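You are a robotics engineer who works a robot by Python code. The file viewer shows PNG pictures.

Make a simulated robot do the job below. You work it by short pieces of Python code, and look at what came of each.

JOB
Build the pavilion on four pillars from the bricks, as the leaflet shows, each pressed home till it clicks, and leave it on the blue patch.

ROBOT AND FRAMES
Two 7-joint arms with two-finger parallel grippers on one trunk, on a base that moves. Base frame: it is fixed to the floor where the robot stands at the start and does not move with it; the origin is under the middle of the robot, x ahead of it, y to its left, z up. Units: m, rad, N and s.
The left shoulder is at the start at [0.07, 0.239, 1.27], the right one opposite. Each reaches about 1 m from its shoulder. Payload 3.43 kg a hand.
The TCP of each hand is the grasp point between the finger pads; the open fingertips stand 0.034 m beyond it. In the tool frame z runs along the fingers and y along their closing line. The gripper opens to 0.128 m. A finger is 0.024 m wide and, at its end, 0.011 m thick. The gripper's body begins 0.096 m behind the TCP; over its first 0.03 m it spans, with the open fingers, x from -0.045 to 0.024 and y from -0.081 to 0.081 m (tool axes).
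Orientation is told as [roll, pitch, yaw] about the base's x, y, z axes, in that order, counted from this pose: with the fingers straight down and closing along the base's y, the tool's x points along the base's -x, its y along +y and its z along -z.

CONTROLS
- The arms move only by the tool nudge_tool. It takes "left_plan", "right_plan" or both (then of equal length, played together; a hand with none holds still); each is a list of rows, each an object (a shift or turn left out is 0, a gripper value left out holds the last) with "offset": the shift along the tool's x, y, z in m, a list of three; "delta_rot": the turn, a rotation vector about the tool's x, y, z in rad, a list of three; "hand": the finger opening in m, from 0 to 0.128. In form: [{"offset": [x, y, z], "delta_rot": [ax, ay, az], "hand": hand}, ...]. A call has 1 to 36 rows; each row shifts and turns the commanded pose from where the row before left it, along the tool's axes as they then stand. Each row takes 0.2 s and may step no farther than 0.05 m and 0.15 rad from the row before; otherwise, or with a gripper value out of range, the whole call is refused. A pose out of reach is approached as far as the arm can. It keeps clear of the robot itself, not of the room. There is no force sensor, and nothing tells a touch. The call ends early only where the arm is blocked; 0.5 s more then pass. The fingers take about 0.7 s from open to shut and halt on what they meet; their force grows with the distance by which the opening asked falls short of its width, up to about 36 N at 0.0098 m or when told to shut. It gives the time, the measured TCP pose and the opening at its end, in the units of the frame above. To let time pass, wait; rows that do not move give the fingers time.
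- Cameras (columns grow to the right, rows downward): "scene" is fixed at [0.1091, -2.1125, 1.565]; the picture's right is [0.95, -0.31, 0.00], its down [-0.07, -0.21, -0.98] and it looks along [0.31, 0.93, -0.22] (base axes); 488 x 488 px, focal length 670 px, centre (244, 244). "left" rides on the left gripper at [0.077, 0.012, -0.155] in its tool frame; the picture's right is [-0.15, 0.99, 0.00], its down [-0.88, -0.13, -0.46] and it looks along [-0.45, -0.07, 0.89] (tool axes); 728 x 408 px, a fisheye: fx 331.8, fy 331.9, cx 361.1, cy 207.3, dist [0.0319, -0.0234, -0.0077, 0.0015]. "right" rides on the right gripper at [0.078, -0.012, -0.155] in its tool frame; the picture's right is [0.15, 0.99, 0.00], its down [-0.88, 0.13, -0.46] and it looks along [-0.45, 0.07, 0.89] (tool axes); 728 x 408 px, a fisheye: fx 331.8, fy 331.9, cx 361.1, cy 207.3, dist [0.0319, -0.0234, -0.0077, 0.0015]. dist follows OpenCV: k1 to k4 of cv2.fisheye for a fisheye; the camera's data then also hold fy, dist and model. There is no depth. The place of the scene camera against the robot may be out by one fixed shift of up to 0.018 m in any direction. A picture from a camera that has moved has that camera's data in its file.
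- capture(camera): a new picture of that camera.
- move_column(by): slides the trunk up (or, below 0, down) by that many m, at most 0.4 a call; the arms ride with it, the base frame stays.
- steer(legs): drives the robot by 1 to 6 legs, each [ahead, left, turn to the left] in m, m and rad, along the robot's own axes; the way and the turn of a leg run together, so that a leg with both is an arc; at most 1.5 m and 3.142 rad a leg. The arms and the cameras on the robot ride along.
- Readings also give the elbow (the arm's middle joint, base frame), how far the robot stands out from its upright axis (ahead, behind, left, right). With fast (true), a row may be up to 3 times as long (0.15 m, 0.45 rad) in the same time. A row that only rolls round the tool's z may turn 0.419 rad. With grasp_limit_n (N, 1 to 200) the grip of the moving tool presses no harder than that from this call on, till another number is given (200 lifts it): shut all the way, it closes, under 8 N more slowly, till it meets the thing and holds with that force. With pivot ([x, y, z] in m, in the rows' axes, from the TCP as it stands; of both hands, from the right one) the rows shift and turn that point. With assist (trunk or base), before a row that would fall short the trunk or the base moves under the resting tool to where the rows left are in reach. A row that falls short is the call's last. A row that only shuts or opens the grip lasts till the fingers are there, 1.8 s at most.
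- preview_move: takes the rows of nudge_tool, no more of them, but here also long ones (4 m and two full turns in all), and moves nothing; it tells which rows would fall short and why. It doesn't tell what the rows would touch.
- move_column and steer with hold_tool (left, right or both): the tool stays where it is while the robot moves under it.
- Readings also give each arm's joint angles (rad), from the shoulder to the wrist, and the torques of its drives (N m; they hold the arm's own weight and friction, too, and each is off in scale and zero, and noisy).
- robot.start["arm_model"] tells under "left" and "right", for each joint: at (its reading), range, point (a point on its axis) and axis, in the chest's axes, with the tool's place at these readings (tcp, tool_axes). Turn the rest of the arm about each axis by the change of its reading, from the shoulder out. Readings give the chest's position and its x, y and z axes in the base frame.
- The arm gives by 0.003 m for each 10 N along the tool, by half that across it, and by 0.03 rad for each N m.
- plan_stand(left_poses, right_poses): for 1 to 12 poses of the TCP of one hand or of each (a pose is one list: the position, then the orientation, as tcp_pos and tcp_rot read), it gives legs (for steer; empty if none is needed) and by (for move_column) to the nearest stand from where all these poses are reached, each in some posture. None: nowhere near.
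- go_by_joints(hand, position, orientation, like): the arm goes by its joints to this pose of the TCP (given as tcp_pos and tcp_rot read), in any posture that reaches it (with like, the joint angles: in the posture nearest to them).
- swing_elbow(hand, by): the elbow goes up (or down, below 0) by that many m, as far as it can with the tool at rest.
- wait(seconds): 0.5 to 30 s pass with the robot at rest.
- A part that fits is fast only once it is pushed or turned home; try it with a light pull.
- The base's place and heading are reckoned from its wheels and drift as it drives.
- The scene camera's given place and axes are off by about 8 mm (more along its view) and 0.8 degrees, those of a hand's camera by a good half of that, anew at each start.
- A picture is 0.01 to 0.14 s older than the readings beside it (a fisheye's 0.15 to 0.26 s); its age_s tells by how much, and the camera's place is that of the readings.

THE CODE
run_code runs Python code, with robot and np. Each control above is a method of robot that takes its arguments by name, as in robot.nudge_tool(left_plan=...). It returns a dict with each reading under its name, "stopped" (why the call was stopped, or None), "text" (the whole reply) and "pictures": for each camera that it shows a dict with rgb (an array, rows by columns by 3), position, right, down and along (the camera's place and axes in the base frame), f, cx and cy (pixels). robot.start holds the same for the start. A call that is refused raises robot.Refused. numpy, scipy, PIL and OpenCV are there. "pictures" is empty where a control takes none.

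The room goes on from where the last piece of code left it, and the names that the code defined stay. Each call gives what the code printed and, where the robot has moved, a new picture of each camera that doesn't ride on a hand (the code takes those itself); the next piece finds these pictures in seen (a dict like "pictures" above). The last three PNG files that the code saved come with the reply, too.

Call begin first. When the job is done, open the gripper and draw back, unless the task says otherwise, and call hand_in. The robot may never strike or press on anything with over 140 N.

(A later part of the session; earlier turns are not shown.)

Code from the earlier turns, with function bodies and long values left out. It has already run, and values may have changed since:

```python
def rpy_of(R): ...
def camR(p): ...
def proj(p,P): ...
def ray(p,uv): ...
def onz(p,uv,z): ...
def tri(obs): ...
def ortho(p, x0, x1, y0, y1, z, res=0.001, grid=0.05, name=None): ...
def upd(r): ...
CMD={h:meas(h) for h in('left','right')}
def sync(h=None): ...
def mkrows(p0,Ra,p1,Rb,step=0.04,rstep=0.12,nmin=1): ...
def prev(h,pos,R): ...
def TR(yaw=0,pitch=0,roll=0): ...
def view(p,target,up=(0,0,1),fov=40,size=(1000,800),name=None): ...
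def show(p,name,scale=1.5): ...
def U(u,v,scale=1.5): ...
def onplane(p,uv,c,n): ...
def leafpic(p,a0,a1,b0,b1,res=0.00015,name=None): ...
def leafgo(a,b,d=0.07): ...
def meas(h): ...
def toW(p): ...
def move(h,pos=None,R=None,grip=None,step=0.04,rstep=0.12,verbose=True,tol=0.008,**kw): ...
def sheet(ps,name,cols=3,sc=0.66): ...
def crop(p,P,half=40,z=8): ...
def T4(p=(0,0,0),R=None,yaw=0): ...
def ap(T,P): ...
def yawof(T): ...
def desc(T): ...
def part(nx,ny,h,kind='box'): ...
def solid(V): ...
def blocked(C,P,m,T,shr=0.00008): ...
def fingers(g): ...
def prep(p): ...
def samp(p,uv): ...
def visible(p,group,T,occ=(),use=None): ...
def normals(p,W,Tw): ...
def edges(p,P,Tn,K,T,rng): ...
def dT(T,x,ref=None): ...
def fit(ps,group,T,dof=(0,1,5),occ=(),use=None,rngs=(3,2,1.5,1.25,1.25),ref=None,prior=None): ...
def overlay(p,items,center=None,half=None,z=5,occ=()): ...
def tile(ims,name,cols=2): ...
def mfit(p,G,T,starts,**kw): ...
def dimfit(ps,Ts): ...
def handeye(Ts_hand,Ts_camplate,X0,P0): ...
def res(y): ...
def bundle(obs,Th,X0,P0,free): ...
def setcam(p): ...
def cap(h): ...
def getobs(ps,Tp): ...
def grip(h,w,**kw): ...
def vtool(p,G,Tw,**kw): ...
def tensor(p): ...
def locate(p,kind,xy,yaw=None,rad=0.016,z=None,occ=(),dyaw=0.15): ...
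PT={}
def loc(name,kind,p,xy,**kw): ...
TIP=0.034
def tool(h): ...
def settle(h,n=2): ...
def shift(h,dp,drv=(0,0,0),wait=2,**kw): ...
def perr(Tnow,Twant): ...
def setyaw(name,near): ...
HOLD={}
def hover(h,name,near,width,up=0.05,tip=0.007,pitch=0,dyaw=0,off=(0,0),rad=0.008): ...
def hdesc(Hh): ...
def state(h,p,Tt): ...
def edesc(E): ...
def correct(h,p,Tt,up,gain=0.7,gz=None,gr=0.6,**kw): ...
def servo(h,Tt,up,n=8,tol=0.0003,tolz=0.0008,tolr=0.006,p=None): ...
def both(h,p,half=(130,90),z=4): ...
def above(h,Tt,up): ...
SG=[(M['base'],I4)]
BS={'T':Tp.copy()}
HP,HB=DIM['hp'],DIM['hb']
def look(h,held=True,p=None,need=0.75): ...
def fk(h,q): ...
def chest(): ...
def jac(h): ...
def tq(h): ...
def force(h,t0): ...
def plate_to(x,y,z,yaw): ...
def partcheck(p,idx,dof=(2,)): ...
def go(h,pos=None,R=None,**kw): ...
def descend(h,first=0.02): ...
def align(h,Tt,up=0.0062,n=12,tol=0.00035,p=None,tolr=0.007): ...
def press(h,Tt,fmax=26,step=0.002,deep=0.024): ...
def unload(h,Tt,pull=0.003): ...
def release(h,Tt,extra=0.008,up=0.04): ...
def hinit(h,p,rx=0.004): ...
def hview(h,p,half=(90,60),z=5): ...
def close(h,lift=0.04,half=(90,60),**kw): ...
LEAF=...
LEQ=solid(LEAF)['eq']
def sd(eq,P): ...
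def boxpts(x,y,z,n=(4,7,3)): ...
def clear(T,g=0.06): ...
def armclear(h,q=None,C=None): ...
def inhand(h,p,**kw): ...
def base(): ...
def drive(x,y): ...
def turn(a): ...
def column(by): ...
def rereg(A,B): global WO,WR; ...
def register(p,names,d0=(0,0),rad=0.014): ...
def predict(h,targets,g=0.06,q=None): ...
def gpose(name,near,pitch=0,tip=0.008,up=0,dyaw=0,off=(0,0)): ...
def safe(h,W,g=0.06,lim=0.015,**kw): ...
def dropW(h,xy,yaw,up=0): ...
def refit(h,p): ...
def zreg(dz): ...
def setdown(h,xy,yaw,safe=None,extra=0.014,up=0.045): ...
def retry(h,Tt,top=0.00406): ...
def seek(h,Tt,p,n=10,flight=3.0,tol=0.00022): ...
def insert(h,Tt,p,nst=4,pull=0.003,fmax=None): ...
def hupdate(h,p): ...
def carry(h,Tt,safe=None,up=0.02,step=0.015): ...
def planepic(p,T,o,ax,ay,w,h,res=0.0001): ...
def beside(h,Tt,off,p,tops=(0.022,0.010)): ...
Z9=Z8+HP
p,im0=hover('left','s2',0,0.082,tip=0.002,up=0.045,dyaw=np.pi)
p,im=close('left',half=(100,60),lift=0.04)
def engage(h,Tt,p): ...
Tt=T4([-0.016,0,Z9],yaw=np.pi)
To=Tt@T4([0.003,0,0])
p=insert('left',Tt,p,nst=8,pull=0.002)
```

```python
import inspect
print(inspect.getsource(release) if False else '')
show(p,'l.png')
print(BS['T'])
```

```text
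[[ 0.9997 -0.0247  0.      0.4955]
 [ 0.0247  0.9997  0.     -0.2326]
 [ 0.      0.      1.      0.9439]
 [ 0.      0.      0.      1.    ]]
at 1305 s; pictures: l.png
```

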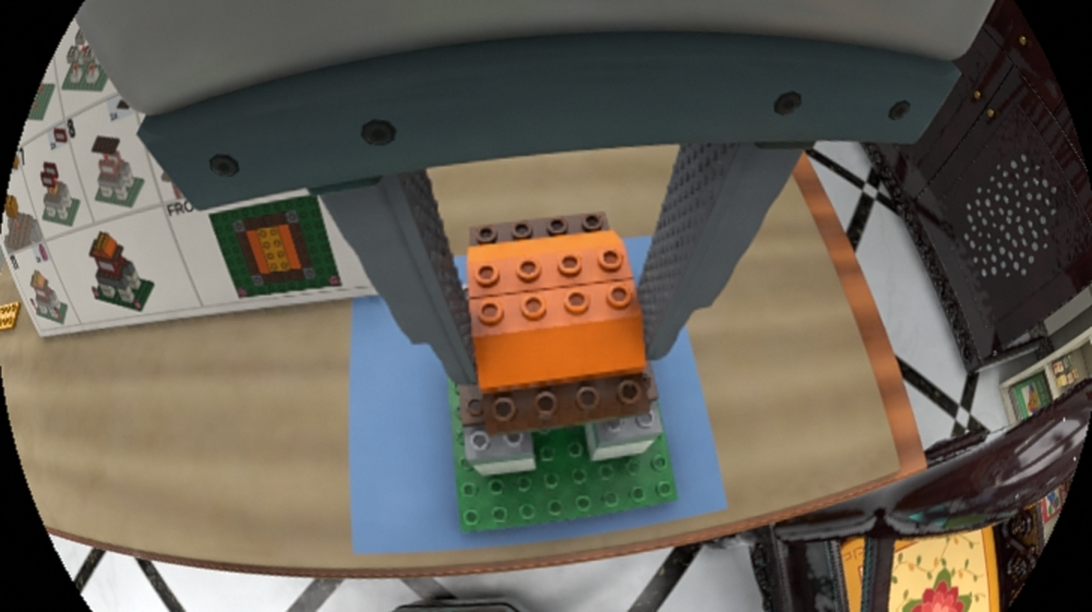

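```python
p=release('left',Tt)
show(p,'l.png')
print(BS['T'])
print([ (s[0] if isinstance(s,(list,tuple)) else s) for s in SG][-3:])
```

```text
1, 1, 1, 1, 1, 1, 1, 1, 1, 1, 1, 1, 1, 1, 1, 1, 1, 1, 1, 1, 1, 1, 1, 1, 1, 1, 1, 1, 1, 1, 1, 1, 1, 1, 1, 1, 1, 1, 1, 1, 1, 1, 1, 1, 1, 1, 1, 1, 1, 1, 1,
       1, 1, 1, 1, 1, 1, 1, 1, 1, 1, 1, 1, 1, 1, 1, 1, 1, 1, 1, 1, 1, 1, 1, 1, 1, 1, 1, 1, 1, 1, 1, 1, 1, 1, 1, 1, 1, 1, 1, 1, 1, 1, 1, 1, 1, 1, 1, 1, 1, 1, 1,
       1, 1, 1, 1, 1, 1, 1, 1, 1, 1, 1, 1, 1, 1, 1, 1, 1, 1, 1, 1, 1, 1, 1, 1, 1, 1, 1, 1, 1, 1, 1, 1, 1, 1, 1, 1, 1, 1, 1, 1, 1, 1, 1, 1, 1, 1, 1, 1, 1, 1, 1,
       1, 1, 1, 1, 1, 1, 1, 1, 1, 1]), 'eq': array([[-1.    , -0.    , -0.    , -0.0478],
       [ 0.    , -1.    , -0.    , -0.0318],
       [-0.    , -0.    , -1.    , -0.    ],
       [-0.    ,  0.    ,  1.    , -0.0064],
       [-0.    ,  1.    ,  0.    , -0.0318],
       [ 1.    , -0.    , -0.    , -0.0478]]), 'st': array([[-0.04  , -0.024 ,  0.0064],
       [-0.04  , -0.008 ,  0.0064],
       [-0.04  ,  0.008 ,  0.0064],
       [-0.04  ,  0.024 ,  0.0064],
       [-0.024 , -0.024 ,  0.0064],
       [-0.024 , -0.008 ,  0.0064],
       [-0.024 ,  0.008 ,  0.0064],
       [-0.024 ,  0.024 ,  0.0064],
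       [-0.008 , -0.024 ,  0.0064],
       [-0.008 , -0.008 ,  0.0064],
       [-0.008 ,  0.008 ,  0.0064],
       [-0.008 ,  0.024 ,  0.0064],
       [ 0.008 , -0.024 ,  0.0064],
       [ 0.008 , -0.008 ,  0.0064],
       [ 0.008 ,  0.008 ,  0.0064],
       [ 0.008 ,  0.024 ,  0.0064],
       [ 0.024 , -0.024 ,  0.0064],
       [ 0.024 , -0.008 ,  0.0064],
       [ 0.024 ,  0.008 ,  0.0064],
       [ 0.024 ,  0.024 ,  0.0064],
       [ 0.04  , -0.024 ,  0.0064],
       [ 0.04  , -0.008 ,  0.0064],
       [ 0.04  ,  0.008 ,  0.0064],
       [ 0.04  ,  0.024 ,  0.0064]])}, {'nx': 2, 'ny': 4, 'h': 0.0192, 'kind': 'slope', 'V': array([[-0.0158, -0.0318,  0.    ],
       [ 0.0158, -0.0318,  0.    ],
       [ 0.0158, -0.0318,  0.007 ],
       [ 0.    , -0.0318,  0.0192],
       [-0.0158, -0.0318,  0.0192],
       [-0.0158,  0.0318,  0.    ],
       [ 0.0158,  0.0318,  0.    ],
       [ 0.0158,  0.0318,  0.007 ],
       [ 0.    ,  0.0318,  0.0192],
       [-0.0158,  0.0318,  0.0192]]), 'E': [(0, 1), (1, 2), (2, 3), (3, 4), (4, 0), (5, 6), (6, 7), (7, 8), (8, 9), (9, 5), (0, 5), (1, 6), (2, 7), (3, 8), (4, 9)], 'P': array([[-0.0143, -0.0318,  0.    ],
       [-0.0133, -0.0318,  0.    ],
       [-0.0123, -0.0318,  0.    ],
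       ...,
       [-0.008 ,  0.0212,  0.0237],
       [-0.0066,  0.0216,  0.0237],
       [-0.0056,  0.0226,  0.0237]], shape=(526, 3)), 'T': array([[ 1.   ,  0.   ,  0.   ],
       [ 1.   ,  0.   ,  0.   ],
       [ 1.   ,  0.   ,  0.   ],
       ...,
       [ 1.   , -0.   ,  0.   ],
       [ 0.866,  0.5  ,  0.   ],
       [ 0.5  ,  0.866,  0.   ]], shape=(526, 3)), 'K': array([2, 2, 2, 2, 2, 2, 2, 2, 2, 2, 2, 2, 2, 2, 2, 2, 2, 2, 2, 2, 2, 2, 2, 2, 2, 2, 2, 2, 2, 2, 0, 0, 0, 0, 0, 0, 0, 0, 0, 0, 0, 0, 0, 0, 0, 0, 0, 0, 0, 0, 0,
       0, 0, 0, 0, 0, 0, 0, 0, 0, 0, 0, 0, 0, 0, 0, 0, 0, 0, 0, 0, 0, 0, 0, 0, 0, 0, 0, 0, 0, 0, 0, 0, 0, 2, 2, 2, 2, 2, 2, 2, 2, 2, 2, 2, 2, 2, 2, 2, 2, 2, 2,
       2, 2, 2, 2, 2, 2, 2, 2, 2, 2, 2, 2, 0, 0, 0, 0, 0, 0, 0, 0, 0, 0, 0, 0, 0, 0, 0, 0, 0, 0, 0, 0, 0, 0, 0, 0, 0, 0, 0, 0, 0, 0, 0, 0, 0, 0, 0, 0, 0, 0, 0,
       0, 0, 0, 0, 0, 0, 0, 0, 0, 0, 0, 0, 0, 0, 0, 2, 2, 2, 2, 2, 2, 2, 2, 2, 2, 2, 2, 2, 2, 2, 2, 2, 2, 2, 2, 2, 2, 2, 2, 2, 2, 2, 2, 2, 2, 2, 2, 2, 2, 2, 2,
       2, 2, 2, 2, 2, 2, 2, 2, 2, 2, 2, 2, 2, 2, 2, 2, 2, 2, 2, 2, 2, 2, 2, 2, 2, 2, 2, 2, 2, 2, 2, 2, 2, 2, 2, 2, 2, 2, 2, 2, 2, 2, 2, 2, 2, 2, 2, 2, 2, 2, 2,
       2, 2, 2, 2, 2, 2, 2, 2, 2, 2, 2, 2, 2, 2, 2, 2, 2, 2, 2, 2, 2, 2, 2, 2, 2, 2, 2, 2, 2, 2, 2, 2, 2, 2, 2, 2, 2, 0, 0, 0, 0, 0, 0, 0, 0, 0, 0, 0, 0, 0, 0,
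       0, 0, 0, 0, 0, 0, 0, 0, 0, 0, 0, 0, 0, 0, 0, 0, 0, 0, 0, 0, 0, 0, 0, 0, 0, 0, 0, 0, 0, 0, 0, 0, 0, 0, 0, 0, 0, 0, 0, 0, 0, 0, 0, 0, 0, 0, 0, 0, 0, 0, 0,
       0, 0, 0, 0, 0, 0, 0, 0, 0, 0, 0, 0, 0, 0, 0, 0, 0, 0, 0, 0, 0, 0, 0, 0, 0, 0, 0, 0, 0, 0, 0, 0, 0, 0, 0, 0, 0, 0, 0, 0, 0, 0, 0, 0, 0, 0, 0, 0, 0, 0, 0,
       0, 0, 0, 0, 0, 0, 0, 0, 0, 0, 0, 0, 0, 0, 0, 0, 0, 0, 0, 0, 0, 0, 0, 0, 0, 0, 0, 0, 0, 0, 0, 0, 0, 0, 0, 0, 0, 0, 0, 0, 0, 0, 0, 0, 0, 0, 0, 0, 0, 0, 0,
       0, 0, 0, 0, 0, 0, 0, 0, 0, 0, 0, 0, 0, 0, 0, 0, 0, 0, 0, 1, 1, 1, 1, 1, 1, 1, 1, 1, 1, 1, 1, 1, 1, 1, 1, 1, 1, 1, 1, 1, 1, 1, 1, 1, 1, 1, 1, 1, 1, 1, 1,
       1, 1, 1, 1, 1, 1, 1, 1, 1, 1, 1, 1, 1, 1, 1, 1]), 'eq': array([[-1.    , -0.    , -0.    , -0.0158],
       [ 0.    , -1.    , -0.    , -0.0318],
       [-0.    , -0.    , -1.    , -0.    ],
       [-0.    , -0.    ,  1.    , -0.0192],
       [ 0.    ,  1.    , -0.    , -0.0318],
       [ 0.6112, -0.    ,  0.7915, -0.0152],
       [ 1.    , -0.    , -0.    , -0.0158]]), 'st': array([[-0.008 , -0.024 ,  0.0192],
       [-0.008 , -0.008 ,  0.0192],
       [-0.008 ,  0.008 ,  0.0192],
       [-0.008 ,  0.024 ,  0.0192]])}, {'nx': 2, 'ny': 4, 'h': 0.0192, 'kind': 'slope', 'V': array([[-0.0158, -0.0318,  0.    ],
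       [ 0.0158, -0.0318,  0.    ],
       [ 0.0158, -0.0318,  0.007 ],
       [ 0.    , -0.0318,  0.0192],
       [-0.0158, -0.0318,  0.0192],
       [-0.0158,  0.0318,  0.    ],
       [ 0.0158,  0.0318,  0.    ],
       [ 0.0158,  0.0318,  0.007 ],
       [ 0.    ,  0.0318,  0.0192],
       [-0.0158,  0.0318,  0.0192]]), 'E': [(0, 1), (1, 2), (2, 3), (3, 4), (4, 0), (5, 6), (6, 7), (7, 8), (8, 9), (9, 5), (0, 5), (1, 6), (2, 7), (3, 8), (4, 9)], 'P': array([[-0.0143, -0.0318,  0.    ],
       [-0.0133, -0.0318,  0.    ],
       [-0.0123, -0.0318,  0.    ],
       ...,
       [-0.008 ,  0.0212,  0.0237],
       [-0.0066,  0.0216,  0.0237],
       [-0.0056,  0.0226,  0.0237]], shape=(526, 3)), 'T': array([[ 1.   ,  0.   ,  0.   ],
       [ 1.   ,  0.   ,  0.   ],
       [ 1.   ,  0.   ,  0.   ],
       ...,
       [ 1.   , -0.   ,  0.   ],
       [ 0.866,  0.5  ,  0.   ],
       [ 0.5  ,  0.866,  0.   ]], shape=(526, 3)), 'K': array([2, 2, 2, 2, 2, 2, 2, 2, 2, 2, 2, 2, 2, 2, 2, 2, 2, 2, 2, 2, 2, 2, 2, 2, 2, 2, 2, 2, 2, 2, 0, 0, 0, 0, 0, 0, 0, 0, 0, 0, 0, 0, 0, 0, 0, 0, 0, 0, 0, 0, 0,
       0, 0, 0, 0, 0, 0, 0, 0, 0, 0, 0, 0, 0, 0, 0, 0, 0, 0, 0, 0, 0, 0, 0, 0, 0, 0, 0, 0, 0, 0, 0, 0, 0, 2, 2, 2, 2, 2, 2, 2, 2, 2, 2, 2, 2, 2, 2, 2, 2, 2, 2,
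       2, 2, 2, 2, 2, 2, 2, 2, 2, 2, 2, 2, 0, 0, 0, 0, 0, 0, 0, 0, 0, 0, 0, 0, 0, 0, 0, 0, 0, 0, 0, 0, 0, 0, 0, 0, 0, 0, 0, 0, 0, 0, 0, 0, 0, 0, 0, 0, 0, 0, 0,
       0, 0, 0, 0, 0, 0, 0, 0, 0, 0, 0, 0, 0, 0, 0, 2, 2, 2, 2, 2, 2, 2, 2, 2, 2, 2, 2, 2, 2, 2, 2, 2, 2, 2, 2, 2, 2, 2, 2, 2, 2, 2, 2, 2, 2, 2, 2, 2, 2, 2, 2,
       2, 2, 2, 2, 2, 2, 2, 2, 2, 2, 2, 2, 2, 2, 2, 2, 2, 2, 2, 2, 2, 2, 2, 2, 2, 2, 2, 2, 2, 2, 2, 2, 2, 2, 2, 2, 2, 2, 2, 2, 2, 2, 2, 2, 2, 2, 2, 2, 2, 2, 2,
       2, 2, 2, 2, 2, 2, 2, 2, 2, 2, 2, 2, 2, 2, 2, 2, 2, 2, 2, 2, 2, 2, 2, 2, 2, 2, 2, 2, 2, 2, 2, 2, 2, 2, 2, 2, 2, 0, 0, 0, 0, 0, 0, 0, 0, 0, 0, 0, 0, 0, 0,
       0, 0, 0, 0, 0, 0, 0, 0, 0, 0, 0, 0, 0, 0, 0, 0, 0, 0, 0, 0, 0, 0, 0, 0, 0, 0, 0, 0, 0, 0, 0, 0, 0, 0, 0, 0, 0, 0, 0, 0, 0, 0, 0, 0, 0, 0, 0, 0, 0, 0, 0,
       0, 0, 0, 0, 0, 0, 0, 0, 0, 0, 0, 0, 0, 0, 0, 0, 0, 0, 0, 0, 0, 0, 0, 0, 0, 0, 0, 0, 0, 0, 0, 0, 0, 0, 0, 0, 0, 0, 0, 0, 0, 0, 0, 0, 0, 0, 0, 0, 0, 0, 0,
       0, 0, 0, 0, 0, 0, 0, 0, 0, 0, 0, 0, 0, 0, 0, 0, 0, 0, 0, 0, 0, 0, 0, 0, 0, 0, 0, 0, 0, 0, 0, 0, 0, 0, 0, 0, 0, 0, 0, 0, 0, 0, 0, 0, 0, 0, 0, 0, 0, 0, 0,
       0, 0, 0, 0, 0, 0, 0, 0, 0, 0, 0, 0, 0, 0, 0, 0, 0, 0, 0, 1, 1, 1, 1, 1, 1, 1, 1, 1, 1, 1, 1, 1, 1, 1, 1, 1, 1, 1, 1, 1, 1, 1, 1, 1, 1, 1, 1, 1, 1, 1, 1,
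       1, 1, 1, 1, 1, 1, 1, 1, 1, 1, 1, 1, 1, 1, 1, 1]), 'eq': array([[-1.    , -0.    , -0.    , -0.0158],
       [ 0.    , -1.    , -0.    , -0.0318],
       [-0.    , -0.    , -1.    , -0.    ],
       [-0.    , -0.    ,  1.    , -0.0192],
       [ 0.    ,  1.    , -0.    , -0.0318],
       [ 0.6112, -0.    ,  0.7915, -0.0152],
       [ 1.    , -0.    , -0.    , -0.0158]]), 'st': array([[-0.008 , -0.024 ,  0.0192],
       [-0.008 , -0.008 ,  0.0192],
       [-0.008 ,  0.008 ,  0.0192],
       [-0.008 ,  0.024 ,  0.0192]])}]
at 1307 s; pictures: scene, l.png
```

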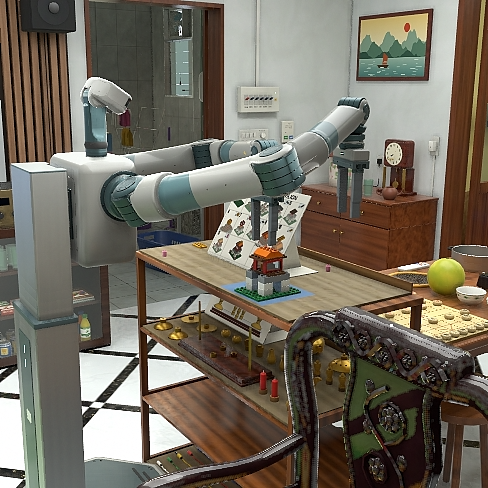

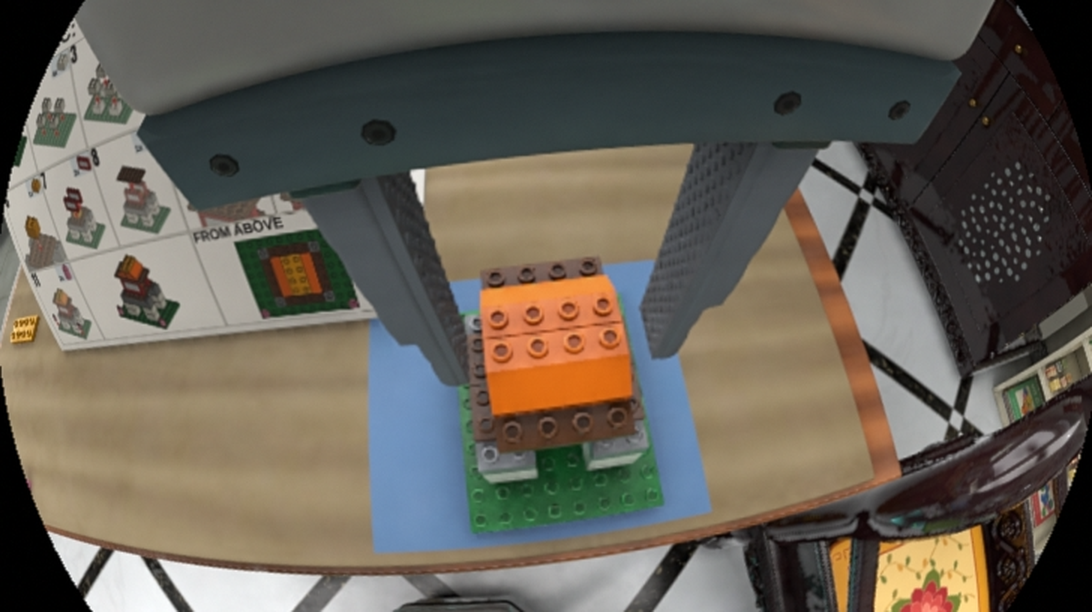

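```python
print(len(SG), BS['T'][:3,3])
for i in (-3,-2,-1):
    try:
        r=partcheck(p,len(SG)+i)
        print(str(r)[:200])
    except Exception as e: print('err',e)
print({k:(np.round(v['T'][:3,3],4) if isinstance(v,dict) and 'T' in v else type(v)) for k,v in PT.items()} if isinstance(PT,dict) else type(PT))
```

```text
19 [ 0.4955 -0.2323  0.9439]
(array([[ 1.    , -0.    ,  0.    , -0.    ],
       [-0.    ,  1.    ,  0.    ,  0.    ],
       [-0.    ,  0.    ,  1.    , -0.0002],
       [ 0.    ,  0.    ,  0.    ,  1.    ]]), {'n': 324, 'good'
(array([[ 1.    , -0.    ,  0.    ,  0.    ],
       [-0.    ,  1.    ,  0.    ,  0.    ],
       [-0.    ,  0.    ,  1.    ,  0.0002],
       [ 0.    ,  0.    ,  0.    ,  1.    ]]), {'n': 236, 'good'
(array([[ 1., -0., -0.,  0.],
       [-0.,  1., -0.,  0.],
       [ 0., -0.,  1.,  0.],
       [ 0.,  0.,  0.,  1.]]), {'n': 308, 'good': 0.78, 'med': 0.21})
{'k1': <class 'tuple'>, 'k2': <class 'tuple'>, 'yp': <class 'tuple'>}
at 1307 s; pictures: none, as the robot has not moved
```

```python
print({k:(v[0] if isinstance(v[0],str) else '', np.round(v[1][:3,3],4) if hasattr(v[1],'shape') else v[1]) for k,v in PT.items()})
r=sync('left') if False else None
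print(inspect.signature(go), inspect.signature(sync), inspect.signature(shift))
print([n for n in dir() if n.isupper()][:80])
```

```text
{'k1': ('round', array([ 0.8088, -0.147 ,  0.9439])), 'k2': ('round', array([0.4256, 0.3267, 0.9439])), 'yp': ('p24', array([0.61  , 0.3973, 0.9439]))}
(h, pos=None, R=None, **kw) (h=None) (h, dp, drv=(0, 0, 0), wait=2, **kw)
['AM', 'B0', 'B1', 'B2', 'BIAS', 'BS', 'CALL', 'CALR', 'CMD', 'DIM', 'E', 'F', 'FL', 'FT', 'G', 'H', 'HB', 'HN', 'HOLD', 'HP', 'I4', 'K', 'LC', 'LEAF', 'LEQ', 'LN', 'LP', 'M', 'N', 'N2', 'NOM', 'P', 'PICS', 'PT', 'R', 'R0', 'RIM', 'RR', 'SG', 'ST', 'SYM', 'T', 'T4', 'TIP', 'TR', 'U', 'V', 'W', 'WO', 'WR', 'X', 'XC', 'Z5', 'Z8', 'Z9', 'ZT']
at 1307 s; pictures: none, as the robot has not moved
```

```python
print(np.round(CMD['left'],4) if hasattr(CMD['left'],'shape') else CMD['left'])
Ws=[T4([0.47,-0.23,1.17],TR(0.0)),T4([0.47,0.33,1.17],TR(0.0)),T4([0.55,0.40,1.10],TR(0.0))]
print(predict('left',Ws,0.082))
print(predict('left',[gpose('yp',0.0,tip=0.0,up=0.05),gpose('yp',0.0,tip=0.0)],0.082))
```

```text
(array([ 0.4803, -0.2335,  1.1345]), array([[-0.9998, -0.0172,  0.0021],
       [-0.0172,  0.9998, -0.0042],
       [-0.002 , -0.0042, -1.    ]]))
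({'fing': 0.067, 'body': 0.101, 'cam': 0.185, 'wrist': 0.137, 'rim': 0.294, 'fore': 0.169, 'upper': 0.205, 'jlim': 0.13, 'miss': -0.0}, array([ 1.53,  1.13, -1.32,  1.88, -1.52,  1.78, -2.38]), array([0.29 , 0.605, 1.266]))
({'fing': -0.0, 'body': 0.019, 'cam': 0.084, 'wrist': 0.058, 'rim': 0.234, 'fore': 0.074, 'upper': 0.183, 'jlim': 0.21, 'miss': -0.0}, array([ 1.45,  1.02, -1.54,  1.68, -1.64,  1.51, -2.47]), array([0.326, 0.58 , 1.238]))
at 1307 s; pictures: none, as the robot has not moved
```

```python
for tip in (0.0,0.003,0.007):
    T=gpose('yp',0.0,tip=tip)
    print(tip,np.round(T[:3,3],4),clear(T,0.082))
T=gpose('yp',0.0,tip=0.0,up=0.05);print(np.round(T[:3,3],4),clear(T,0.082))
print(LEAF if not hasattr(LEAF,'shape') else np.round(LEAF,3)); print(np.round(LEQ,3)); print(TIP)
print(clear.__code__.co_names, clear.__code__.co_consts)
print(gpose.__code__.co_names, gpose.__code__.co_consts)
print(PT['yp'])
```

```text
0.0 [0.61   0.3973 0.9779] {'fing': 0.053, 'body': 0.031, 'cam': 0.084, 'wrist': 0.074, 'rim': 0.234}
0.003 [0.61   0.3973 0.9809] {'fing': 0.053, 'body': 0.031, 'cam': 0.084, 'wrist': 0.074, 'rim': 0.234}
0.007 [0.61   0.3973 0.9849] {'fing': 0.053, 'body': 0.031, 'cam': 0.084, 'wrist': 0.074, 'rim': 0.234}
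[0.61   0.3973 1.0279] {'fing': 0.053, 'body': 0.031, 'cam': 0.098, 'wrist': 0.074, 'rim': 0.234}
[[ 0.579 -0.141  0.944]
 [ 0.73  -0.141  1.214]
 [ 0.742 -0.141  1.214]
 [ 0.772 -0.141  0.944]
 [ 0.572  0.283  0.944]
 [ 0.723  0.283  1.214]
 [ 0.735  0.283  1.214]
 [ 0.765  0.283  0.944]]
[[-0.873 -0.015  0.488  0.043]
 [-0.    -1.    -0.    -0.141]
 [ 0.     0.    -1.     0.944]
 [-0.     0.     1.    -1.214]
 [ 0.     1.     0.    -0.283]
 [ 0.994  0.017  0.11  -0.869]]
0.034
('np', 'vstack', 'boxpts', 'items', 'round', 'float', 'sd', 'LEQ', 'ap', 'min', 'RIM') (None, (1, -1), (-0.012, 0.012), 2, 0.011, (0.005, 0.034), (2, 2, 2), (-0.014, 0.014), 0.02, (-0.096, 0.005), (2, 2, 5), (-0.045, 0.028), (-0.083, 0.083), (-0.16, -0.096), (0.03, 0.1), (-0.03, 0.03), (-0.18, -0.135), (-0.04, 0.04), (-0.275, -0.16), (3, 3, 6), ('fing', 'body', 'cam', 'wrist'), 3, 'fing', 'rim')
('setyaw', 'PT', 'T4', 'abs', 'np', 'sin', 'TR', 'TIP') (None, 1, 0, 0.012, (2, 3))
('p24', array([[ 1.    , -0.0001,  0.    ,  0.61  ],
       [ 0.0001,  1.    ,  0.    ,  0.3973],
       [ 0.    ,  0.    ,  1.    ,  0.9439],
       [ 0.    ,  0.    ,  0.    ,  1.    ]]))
at 1307 s; pictures: none, as the robot has not moved
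```

```python
safe('left',Ws,g=0.082,grip=0.082)
p,im0=hover('left','yp',0.0,0.082,tip=0.0)
show(p,'l.png')
print(PT['yp'][1][:3,3])
```

```text
(corrected [-1.7 -3.  -1.1] [-0.003 -0.003 -0.004] )
  at [0.55 0.4  1.1 ] pred {'fing': 0.067, 'body': 0.101, 'cam': 0.185, 'wrist': 0.137, 'rim': 0.294, 'fore': 0.169, 'upper': 0.205, 'jlim': 0.13, 'miss': -0.0} now {'fore': 0.174, 'upper': 0.341, 'elbow': array([0.289, 0.61 , 1.27 ])}
  (corrected [0.7 2.1 2.8] [ 0.001 -0.005  0.003] )
yp xyz mm [610.29 393.64 943.85] rpy deg [ 0.    0.   -0.15] {'n': 350, 'good': 0.85, 'med': 0.21}
[0.6103 0.3936 0.9439]
at 1319 s; pictures: scene, l.png
```

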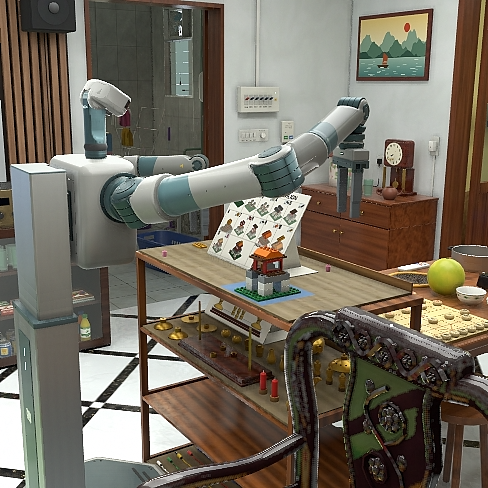

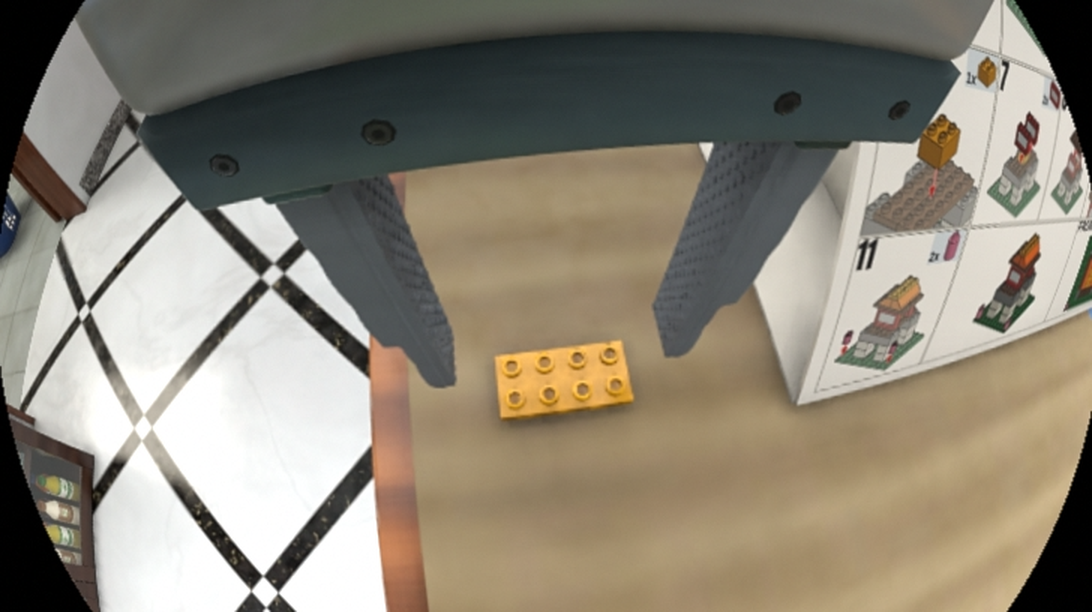

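```python
p=descend('left')
p,im=close('left',lift=0.04)
show(p,'l.png')
```

```text
down err mm [-0.2  0.4 -0.7] [-0.1 -0.   0. ] {'n': 350, 'good': 0.91, 'med': 0.21, 'dz': np.float64(0.1)}
  shut 0.0631 xyz mm [ 0.48  0.18 34.76] rot deg [ 0.1  -0.12  0.  ] {'n': 294, 'good': 0.91, 'med': 0.23} z over mat 0.0
  lifted 0.0631 xyz mm [ 0.47  0.2  34.76] rot deg [ 0.1  -0.08  0.03] {'n': 294, 'good': 0.88, 'med': 0.23}
at 1327 s; pictures: scene, l.png
```

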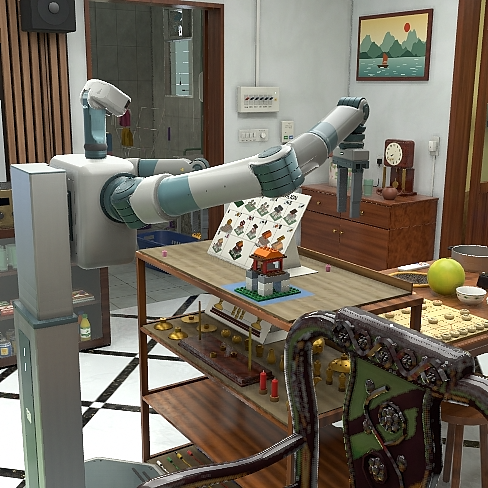

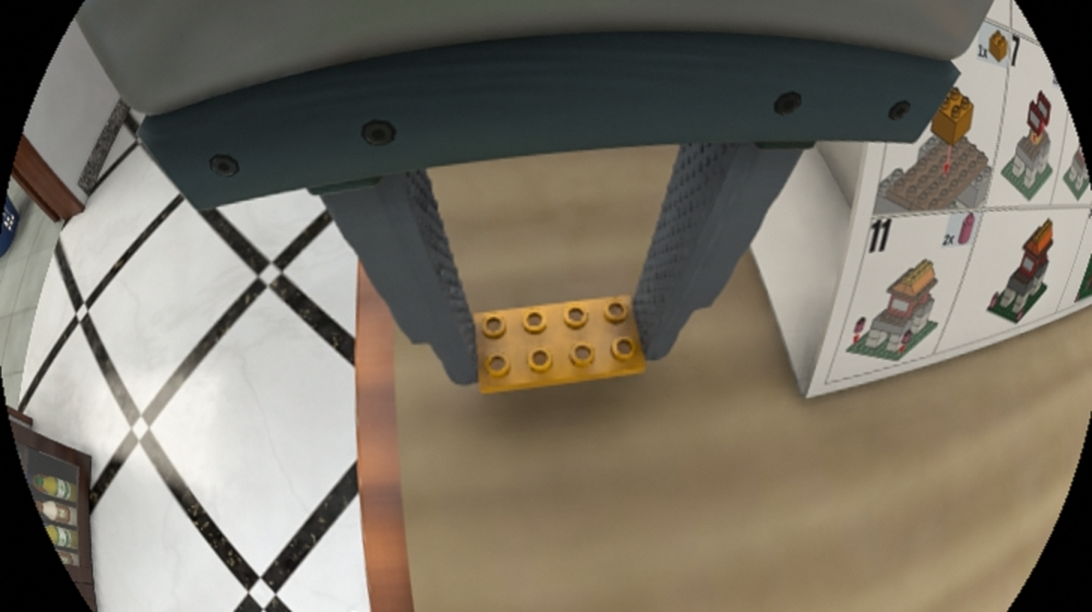

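```python
Tt=T4([0,0,Z9+HB])
Ws=[T4([0.55,0.40,1.10],TR(0.0)),T4([0.47,0.33,1.16],TR(0.0)),T4([0.47,-0.05,1.16],TR(0.0))]
safe('left',Ws,g=0.064,step=0.02)
p=carry('left',Tt,safe=1.16,up=0.02,step=0.012)
show(p,'l.png')
```

```text
at [ 0.47 -0.05  1.16] pred {'fing': 0.06, 'body': 0.029, 'cam': 0.109, 'wrist': 0.072, 'rim': 0.245, 'fore': 0.092, 'upper': 0.207, 'jlim': 0.16, 'miss': -0.0} now {'fore': 0.219, 'upper': 0.214, 'elbow': array([0.488, 0.283, 1.356])}
  carried xyz mm [ 0.34  0.25 34.86] rot deg [ 0.1  -0.4   0.09] {'n': 294, 'good': 0.93, 'med': 0.19} moved px 0.17 d mm [-0.05 -0.15 21.67] deg [-0.15 -0.29 -0.06] {'n': 2055, 'good': 0.68, 'med': 0.24}
at 1343 s; pictures: scene, l.png
```

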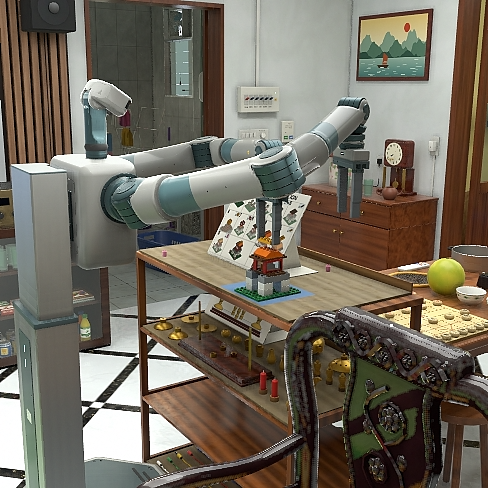

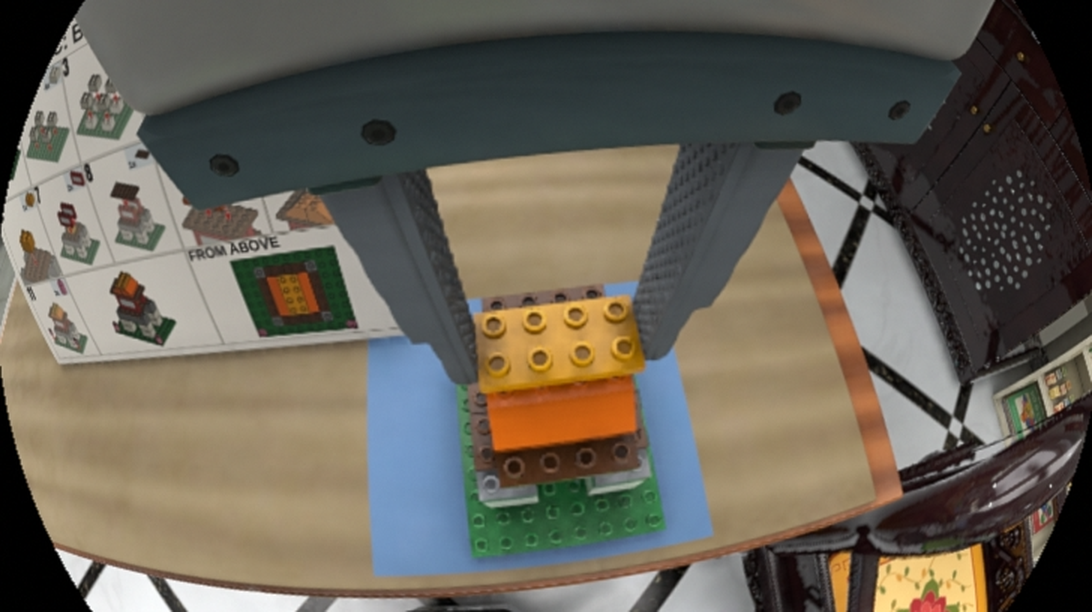

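```python
p=align('left',Tt,p=p,up=0.0062)
show(p,'l.png')
```

```text
aligned 3 d mm [ 0.1  -0.    5.64] deg [ 0.2   0.14 -0.1 ] {'n': 2097, 'good': 0.72, 'med': 0.22}
at 1345 s; pictures: scene, l.png
```

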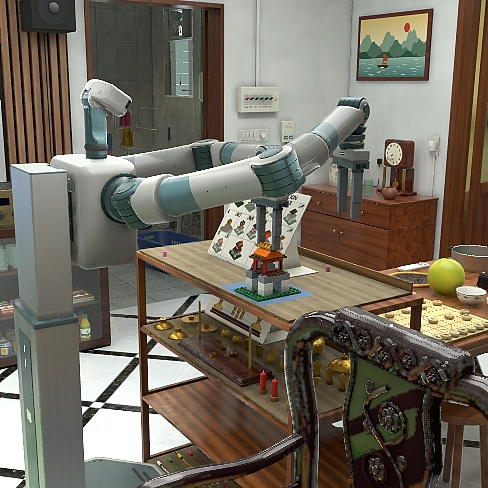

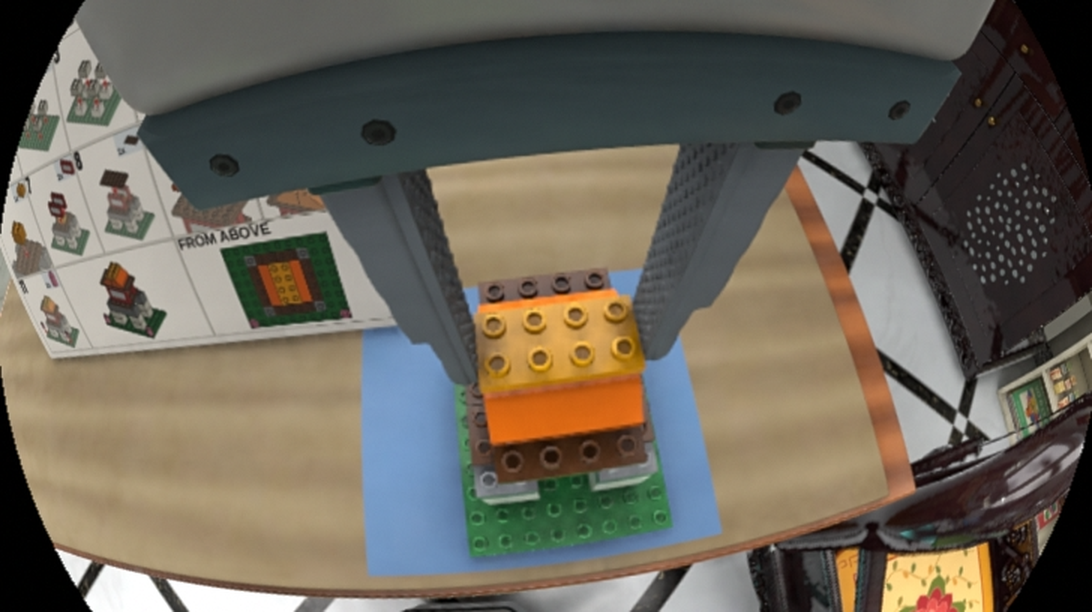

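```python
p=insert('left',Tt,p,nst=8,pull=0.002)
show(p,'l.png')
```

```text
cmd 3.6 d mm [-0.27 -0.    3.94] deg [ 0.24  0.16 -0.07] F [ 0.2  0.3 -0.1] 0.71
  cmd 2.1 d mm [ 0.22 -0.01  3.14] deg [ 0.17  0.1  -0.03] F [ 0.6 -0.2  2.5] 0.72
  cmd 0.6 d mm [ 0.23 -0.03  2.85] deg [ 0.19  0.08 -0.03] F [0.3 0.  6.6] 0.71
  cmd -1.9 d mm [0.29 0.04 2.41] deg [ 0.11  0.05 -0.  ] F [ 1.   0.2 11. ] 0.71 slip [-0.1  0.   0.2] 0.85
  cmd -4.4 d mm [0.32 0.02 2.18] deg [ 0.05  0.05 -0.03] F [ 1.4  0.2 15.6] 0.72 slip [-0.1  0.   0.2] 0.82
  cmd -6.9 d mm [0.33 0.03 2.01] deg [ 0.03 -0.1  -0.02] F [ 1.7  0.4 19.8] 0.71 slip [-0.1  0.   0.2] 0.82
  cmd -9.4 d mm [ 0.3   0.03 -0.7 ] deg [0.04 0.07 0.01] F [ 1.5 -0.  20.8] 0.73 slip [-0.1  0.   0.2] 0.78
  cmd -11.9 d mm [ 0.29  0.04 -0.7 ] deg [ 0.1   0.06 -0.  ] F [ 1.   0.9 25. ] 0.73 slip [-0.1  0.1  0.2] 0.79
  cmd -14.4 d mm [ 0.28  0.02 -0.73] deg [ 0.08  0.02 -0.02] F [ 1.9  0.9 31.4] 0.72 slip [-0.   0.   0.1] 0.78
  unloaded d mm [ 0.24 -0.01 -0.6 ] deg [ 0.17 -0.01 -0.03] plate z 0.9442
  pulled   d mm [ 0.26 -0.02 -0.62] deg [ 0.16 -0.02 -0.03] plate z 0.9456 [-0.  -0.2 -3.6]
at 1354 s; pictures: scene, l.png
```

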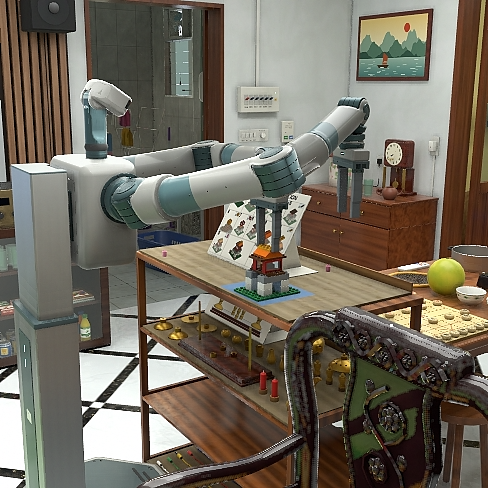

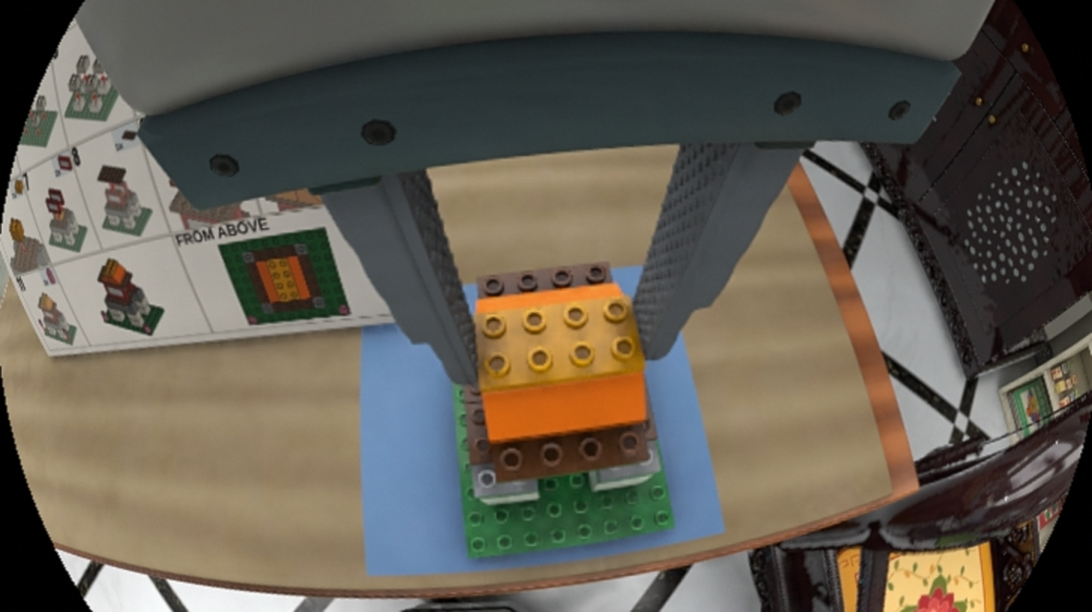

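```python
p=release('left',Tt)
print(BS['T'][:3,3])
for i in (-3,-2,-1):
    r=partcheck(p,len(SG)+i); print(round(r[0][2,3]*1000,2), r[1])
show(p,'l.png')
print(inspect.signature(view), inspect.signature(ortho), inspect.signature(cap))
```

```text
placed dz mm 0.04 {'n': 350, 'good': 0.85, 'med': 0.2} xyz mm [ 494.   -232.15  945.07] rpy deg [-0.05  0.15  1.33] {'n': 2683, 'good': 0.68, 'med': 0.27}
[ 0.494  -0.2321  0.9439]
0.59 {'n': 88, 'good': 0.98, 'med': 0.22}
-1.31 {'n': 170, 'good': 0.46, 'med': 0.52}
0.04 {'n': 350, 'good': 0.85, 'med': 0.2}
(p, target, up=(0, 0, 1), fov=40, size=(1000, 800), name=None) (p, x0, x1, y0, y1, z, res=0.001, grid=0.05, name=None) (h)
at 1357 s; pictures: scene, l.png
```

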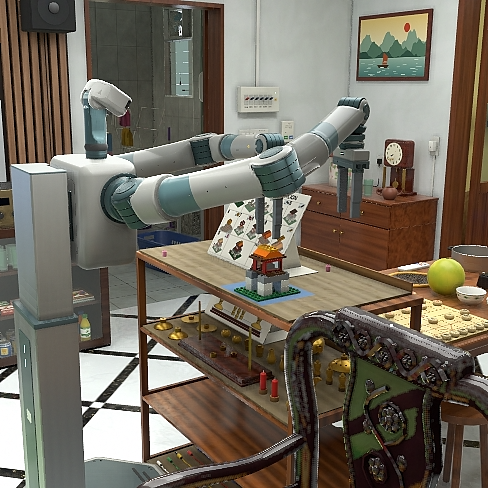

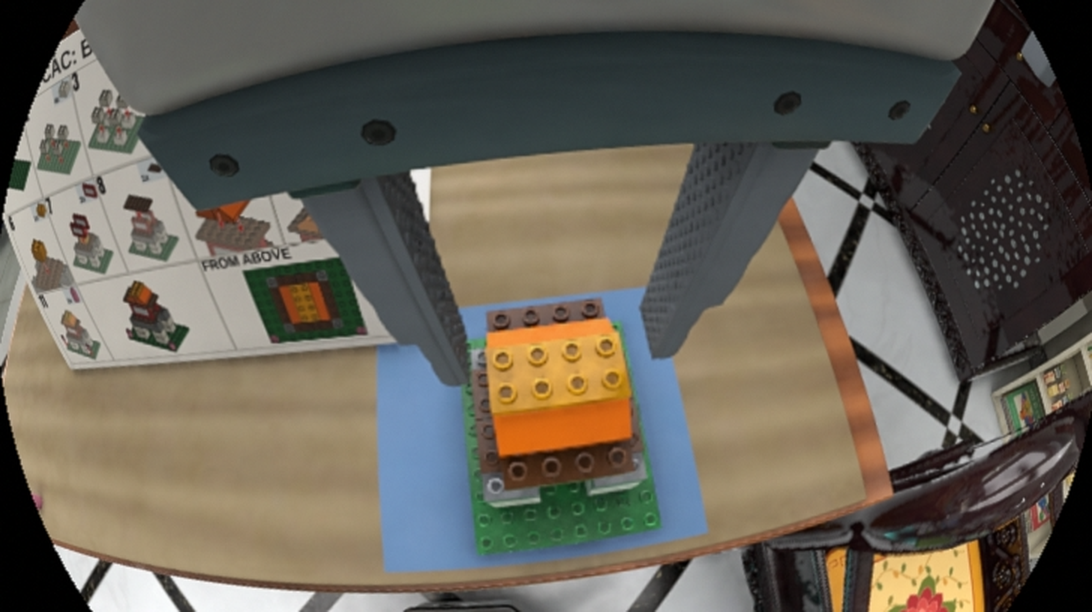

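```python
Ws=[T4([0.47,-0.20,1.18],TR(0.0)),T4([0.47,-0.02,1.16],TR(0.0)),T4([0.50,-0.02,1.03],TR(0.0,-0.5))]
print(predict('left',Ws,0.04))
print(np.round(TR(0.0,-0.5),3))
```

```text
({'fing': 0.074, 'body': 0.165, 'cam': 0.239, 'wrist': 0.223, 'rim': 0.339, 'fore': 0.179, 'upper': 0.174, 'jlim': 0.2, 'miss': -0.0}, array([ 1.65,  0.23, -1.72,  2.22, -2.04,  1.63, -1.12]), array([0.497, 0.295, 1.29 ]))
[[-0.878  0.     0.479]
 [ 0.     1.     0.   ]
 [-0.479  0.    -0.878]]
at 1357 s; pictures: none, as the robot has not moved
```

```python
Ws=[T4([0.47,-0.20,1.18],TR(0.0)),T4([0.47,-0.04,1.17],TR(0.0)),T4([0.53,-0.04,1.04],TR(0.0,-0.35))]
safe('left',Ws,g=0.12,grip=0.12)
pl=cap('left'); 
a=view(pl,[0.605,-0.06,0.99],fov=40,size=(1000,800),name='a.png')
Ws=[T4([0.53,0.10,1.04],TR(0.0,-0.35))]
safe('left',Ws,g=0.12)
pl2=cap('left'); 
a=view(pl2,[0.603,0.10,0.99],fov=40,size=(1000,800),name='b.png')
Ws=[T4([0.52,0.22,1.04],TR(0.0,-0.35))]
safe('left',Ws,g=0.12)
pl3=cap('left'); 
a=view(pl3,[0.60,0.23,0.99],fov=40,size=(1000,800),name='c.png')
```

```text
at [ 0.53 -0.04  1.04] pred {'fing': 0.054, 'body': 0.13, 'cam': 0.21, 'wrist': 0.183, 'rim': 0.312, 'fore': 0.18, 'upper': 0.175, 'jlim': 0.2, 'miss': -0.0} now {'fore': 0.182, 'upper': 0.177, 'elbow': array([0.499, 0.294, 1.299])}
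  at [0.53 0.1  1.04] pred {'fing': 0.051, 'body': 0.128, 'cam': 0.208, 'wrist': 0.181, 'rim': 0.31, 'fore': 0.184, 'upper': 0.179, 'jlim': 0.27, 'miss': -0.0} now {'fore': 0.219, 'upper': 0.214, 'elbow': array([0.452, 0.437, 1.296])}
  at [0.52 0.22 1.04] pred {'fing': 0.056, 'body': 0.133, 'cam': 0.213, 'wrist': 0.186, 'rim': 0.313, 'fore': 0.225, 'upper': 0.22, 'jlim': 0.17, 'miss': -0.0} now {'fore': 0.236, 'upper': 0.286, 'elbow': array([0.365, 0.551, 1.291])}
at 1366 s; pictures: scene, a.png, b.png, c.png
```

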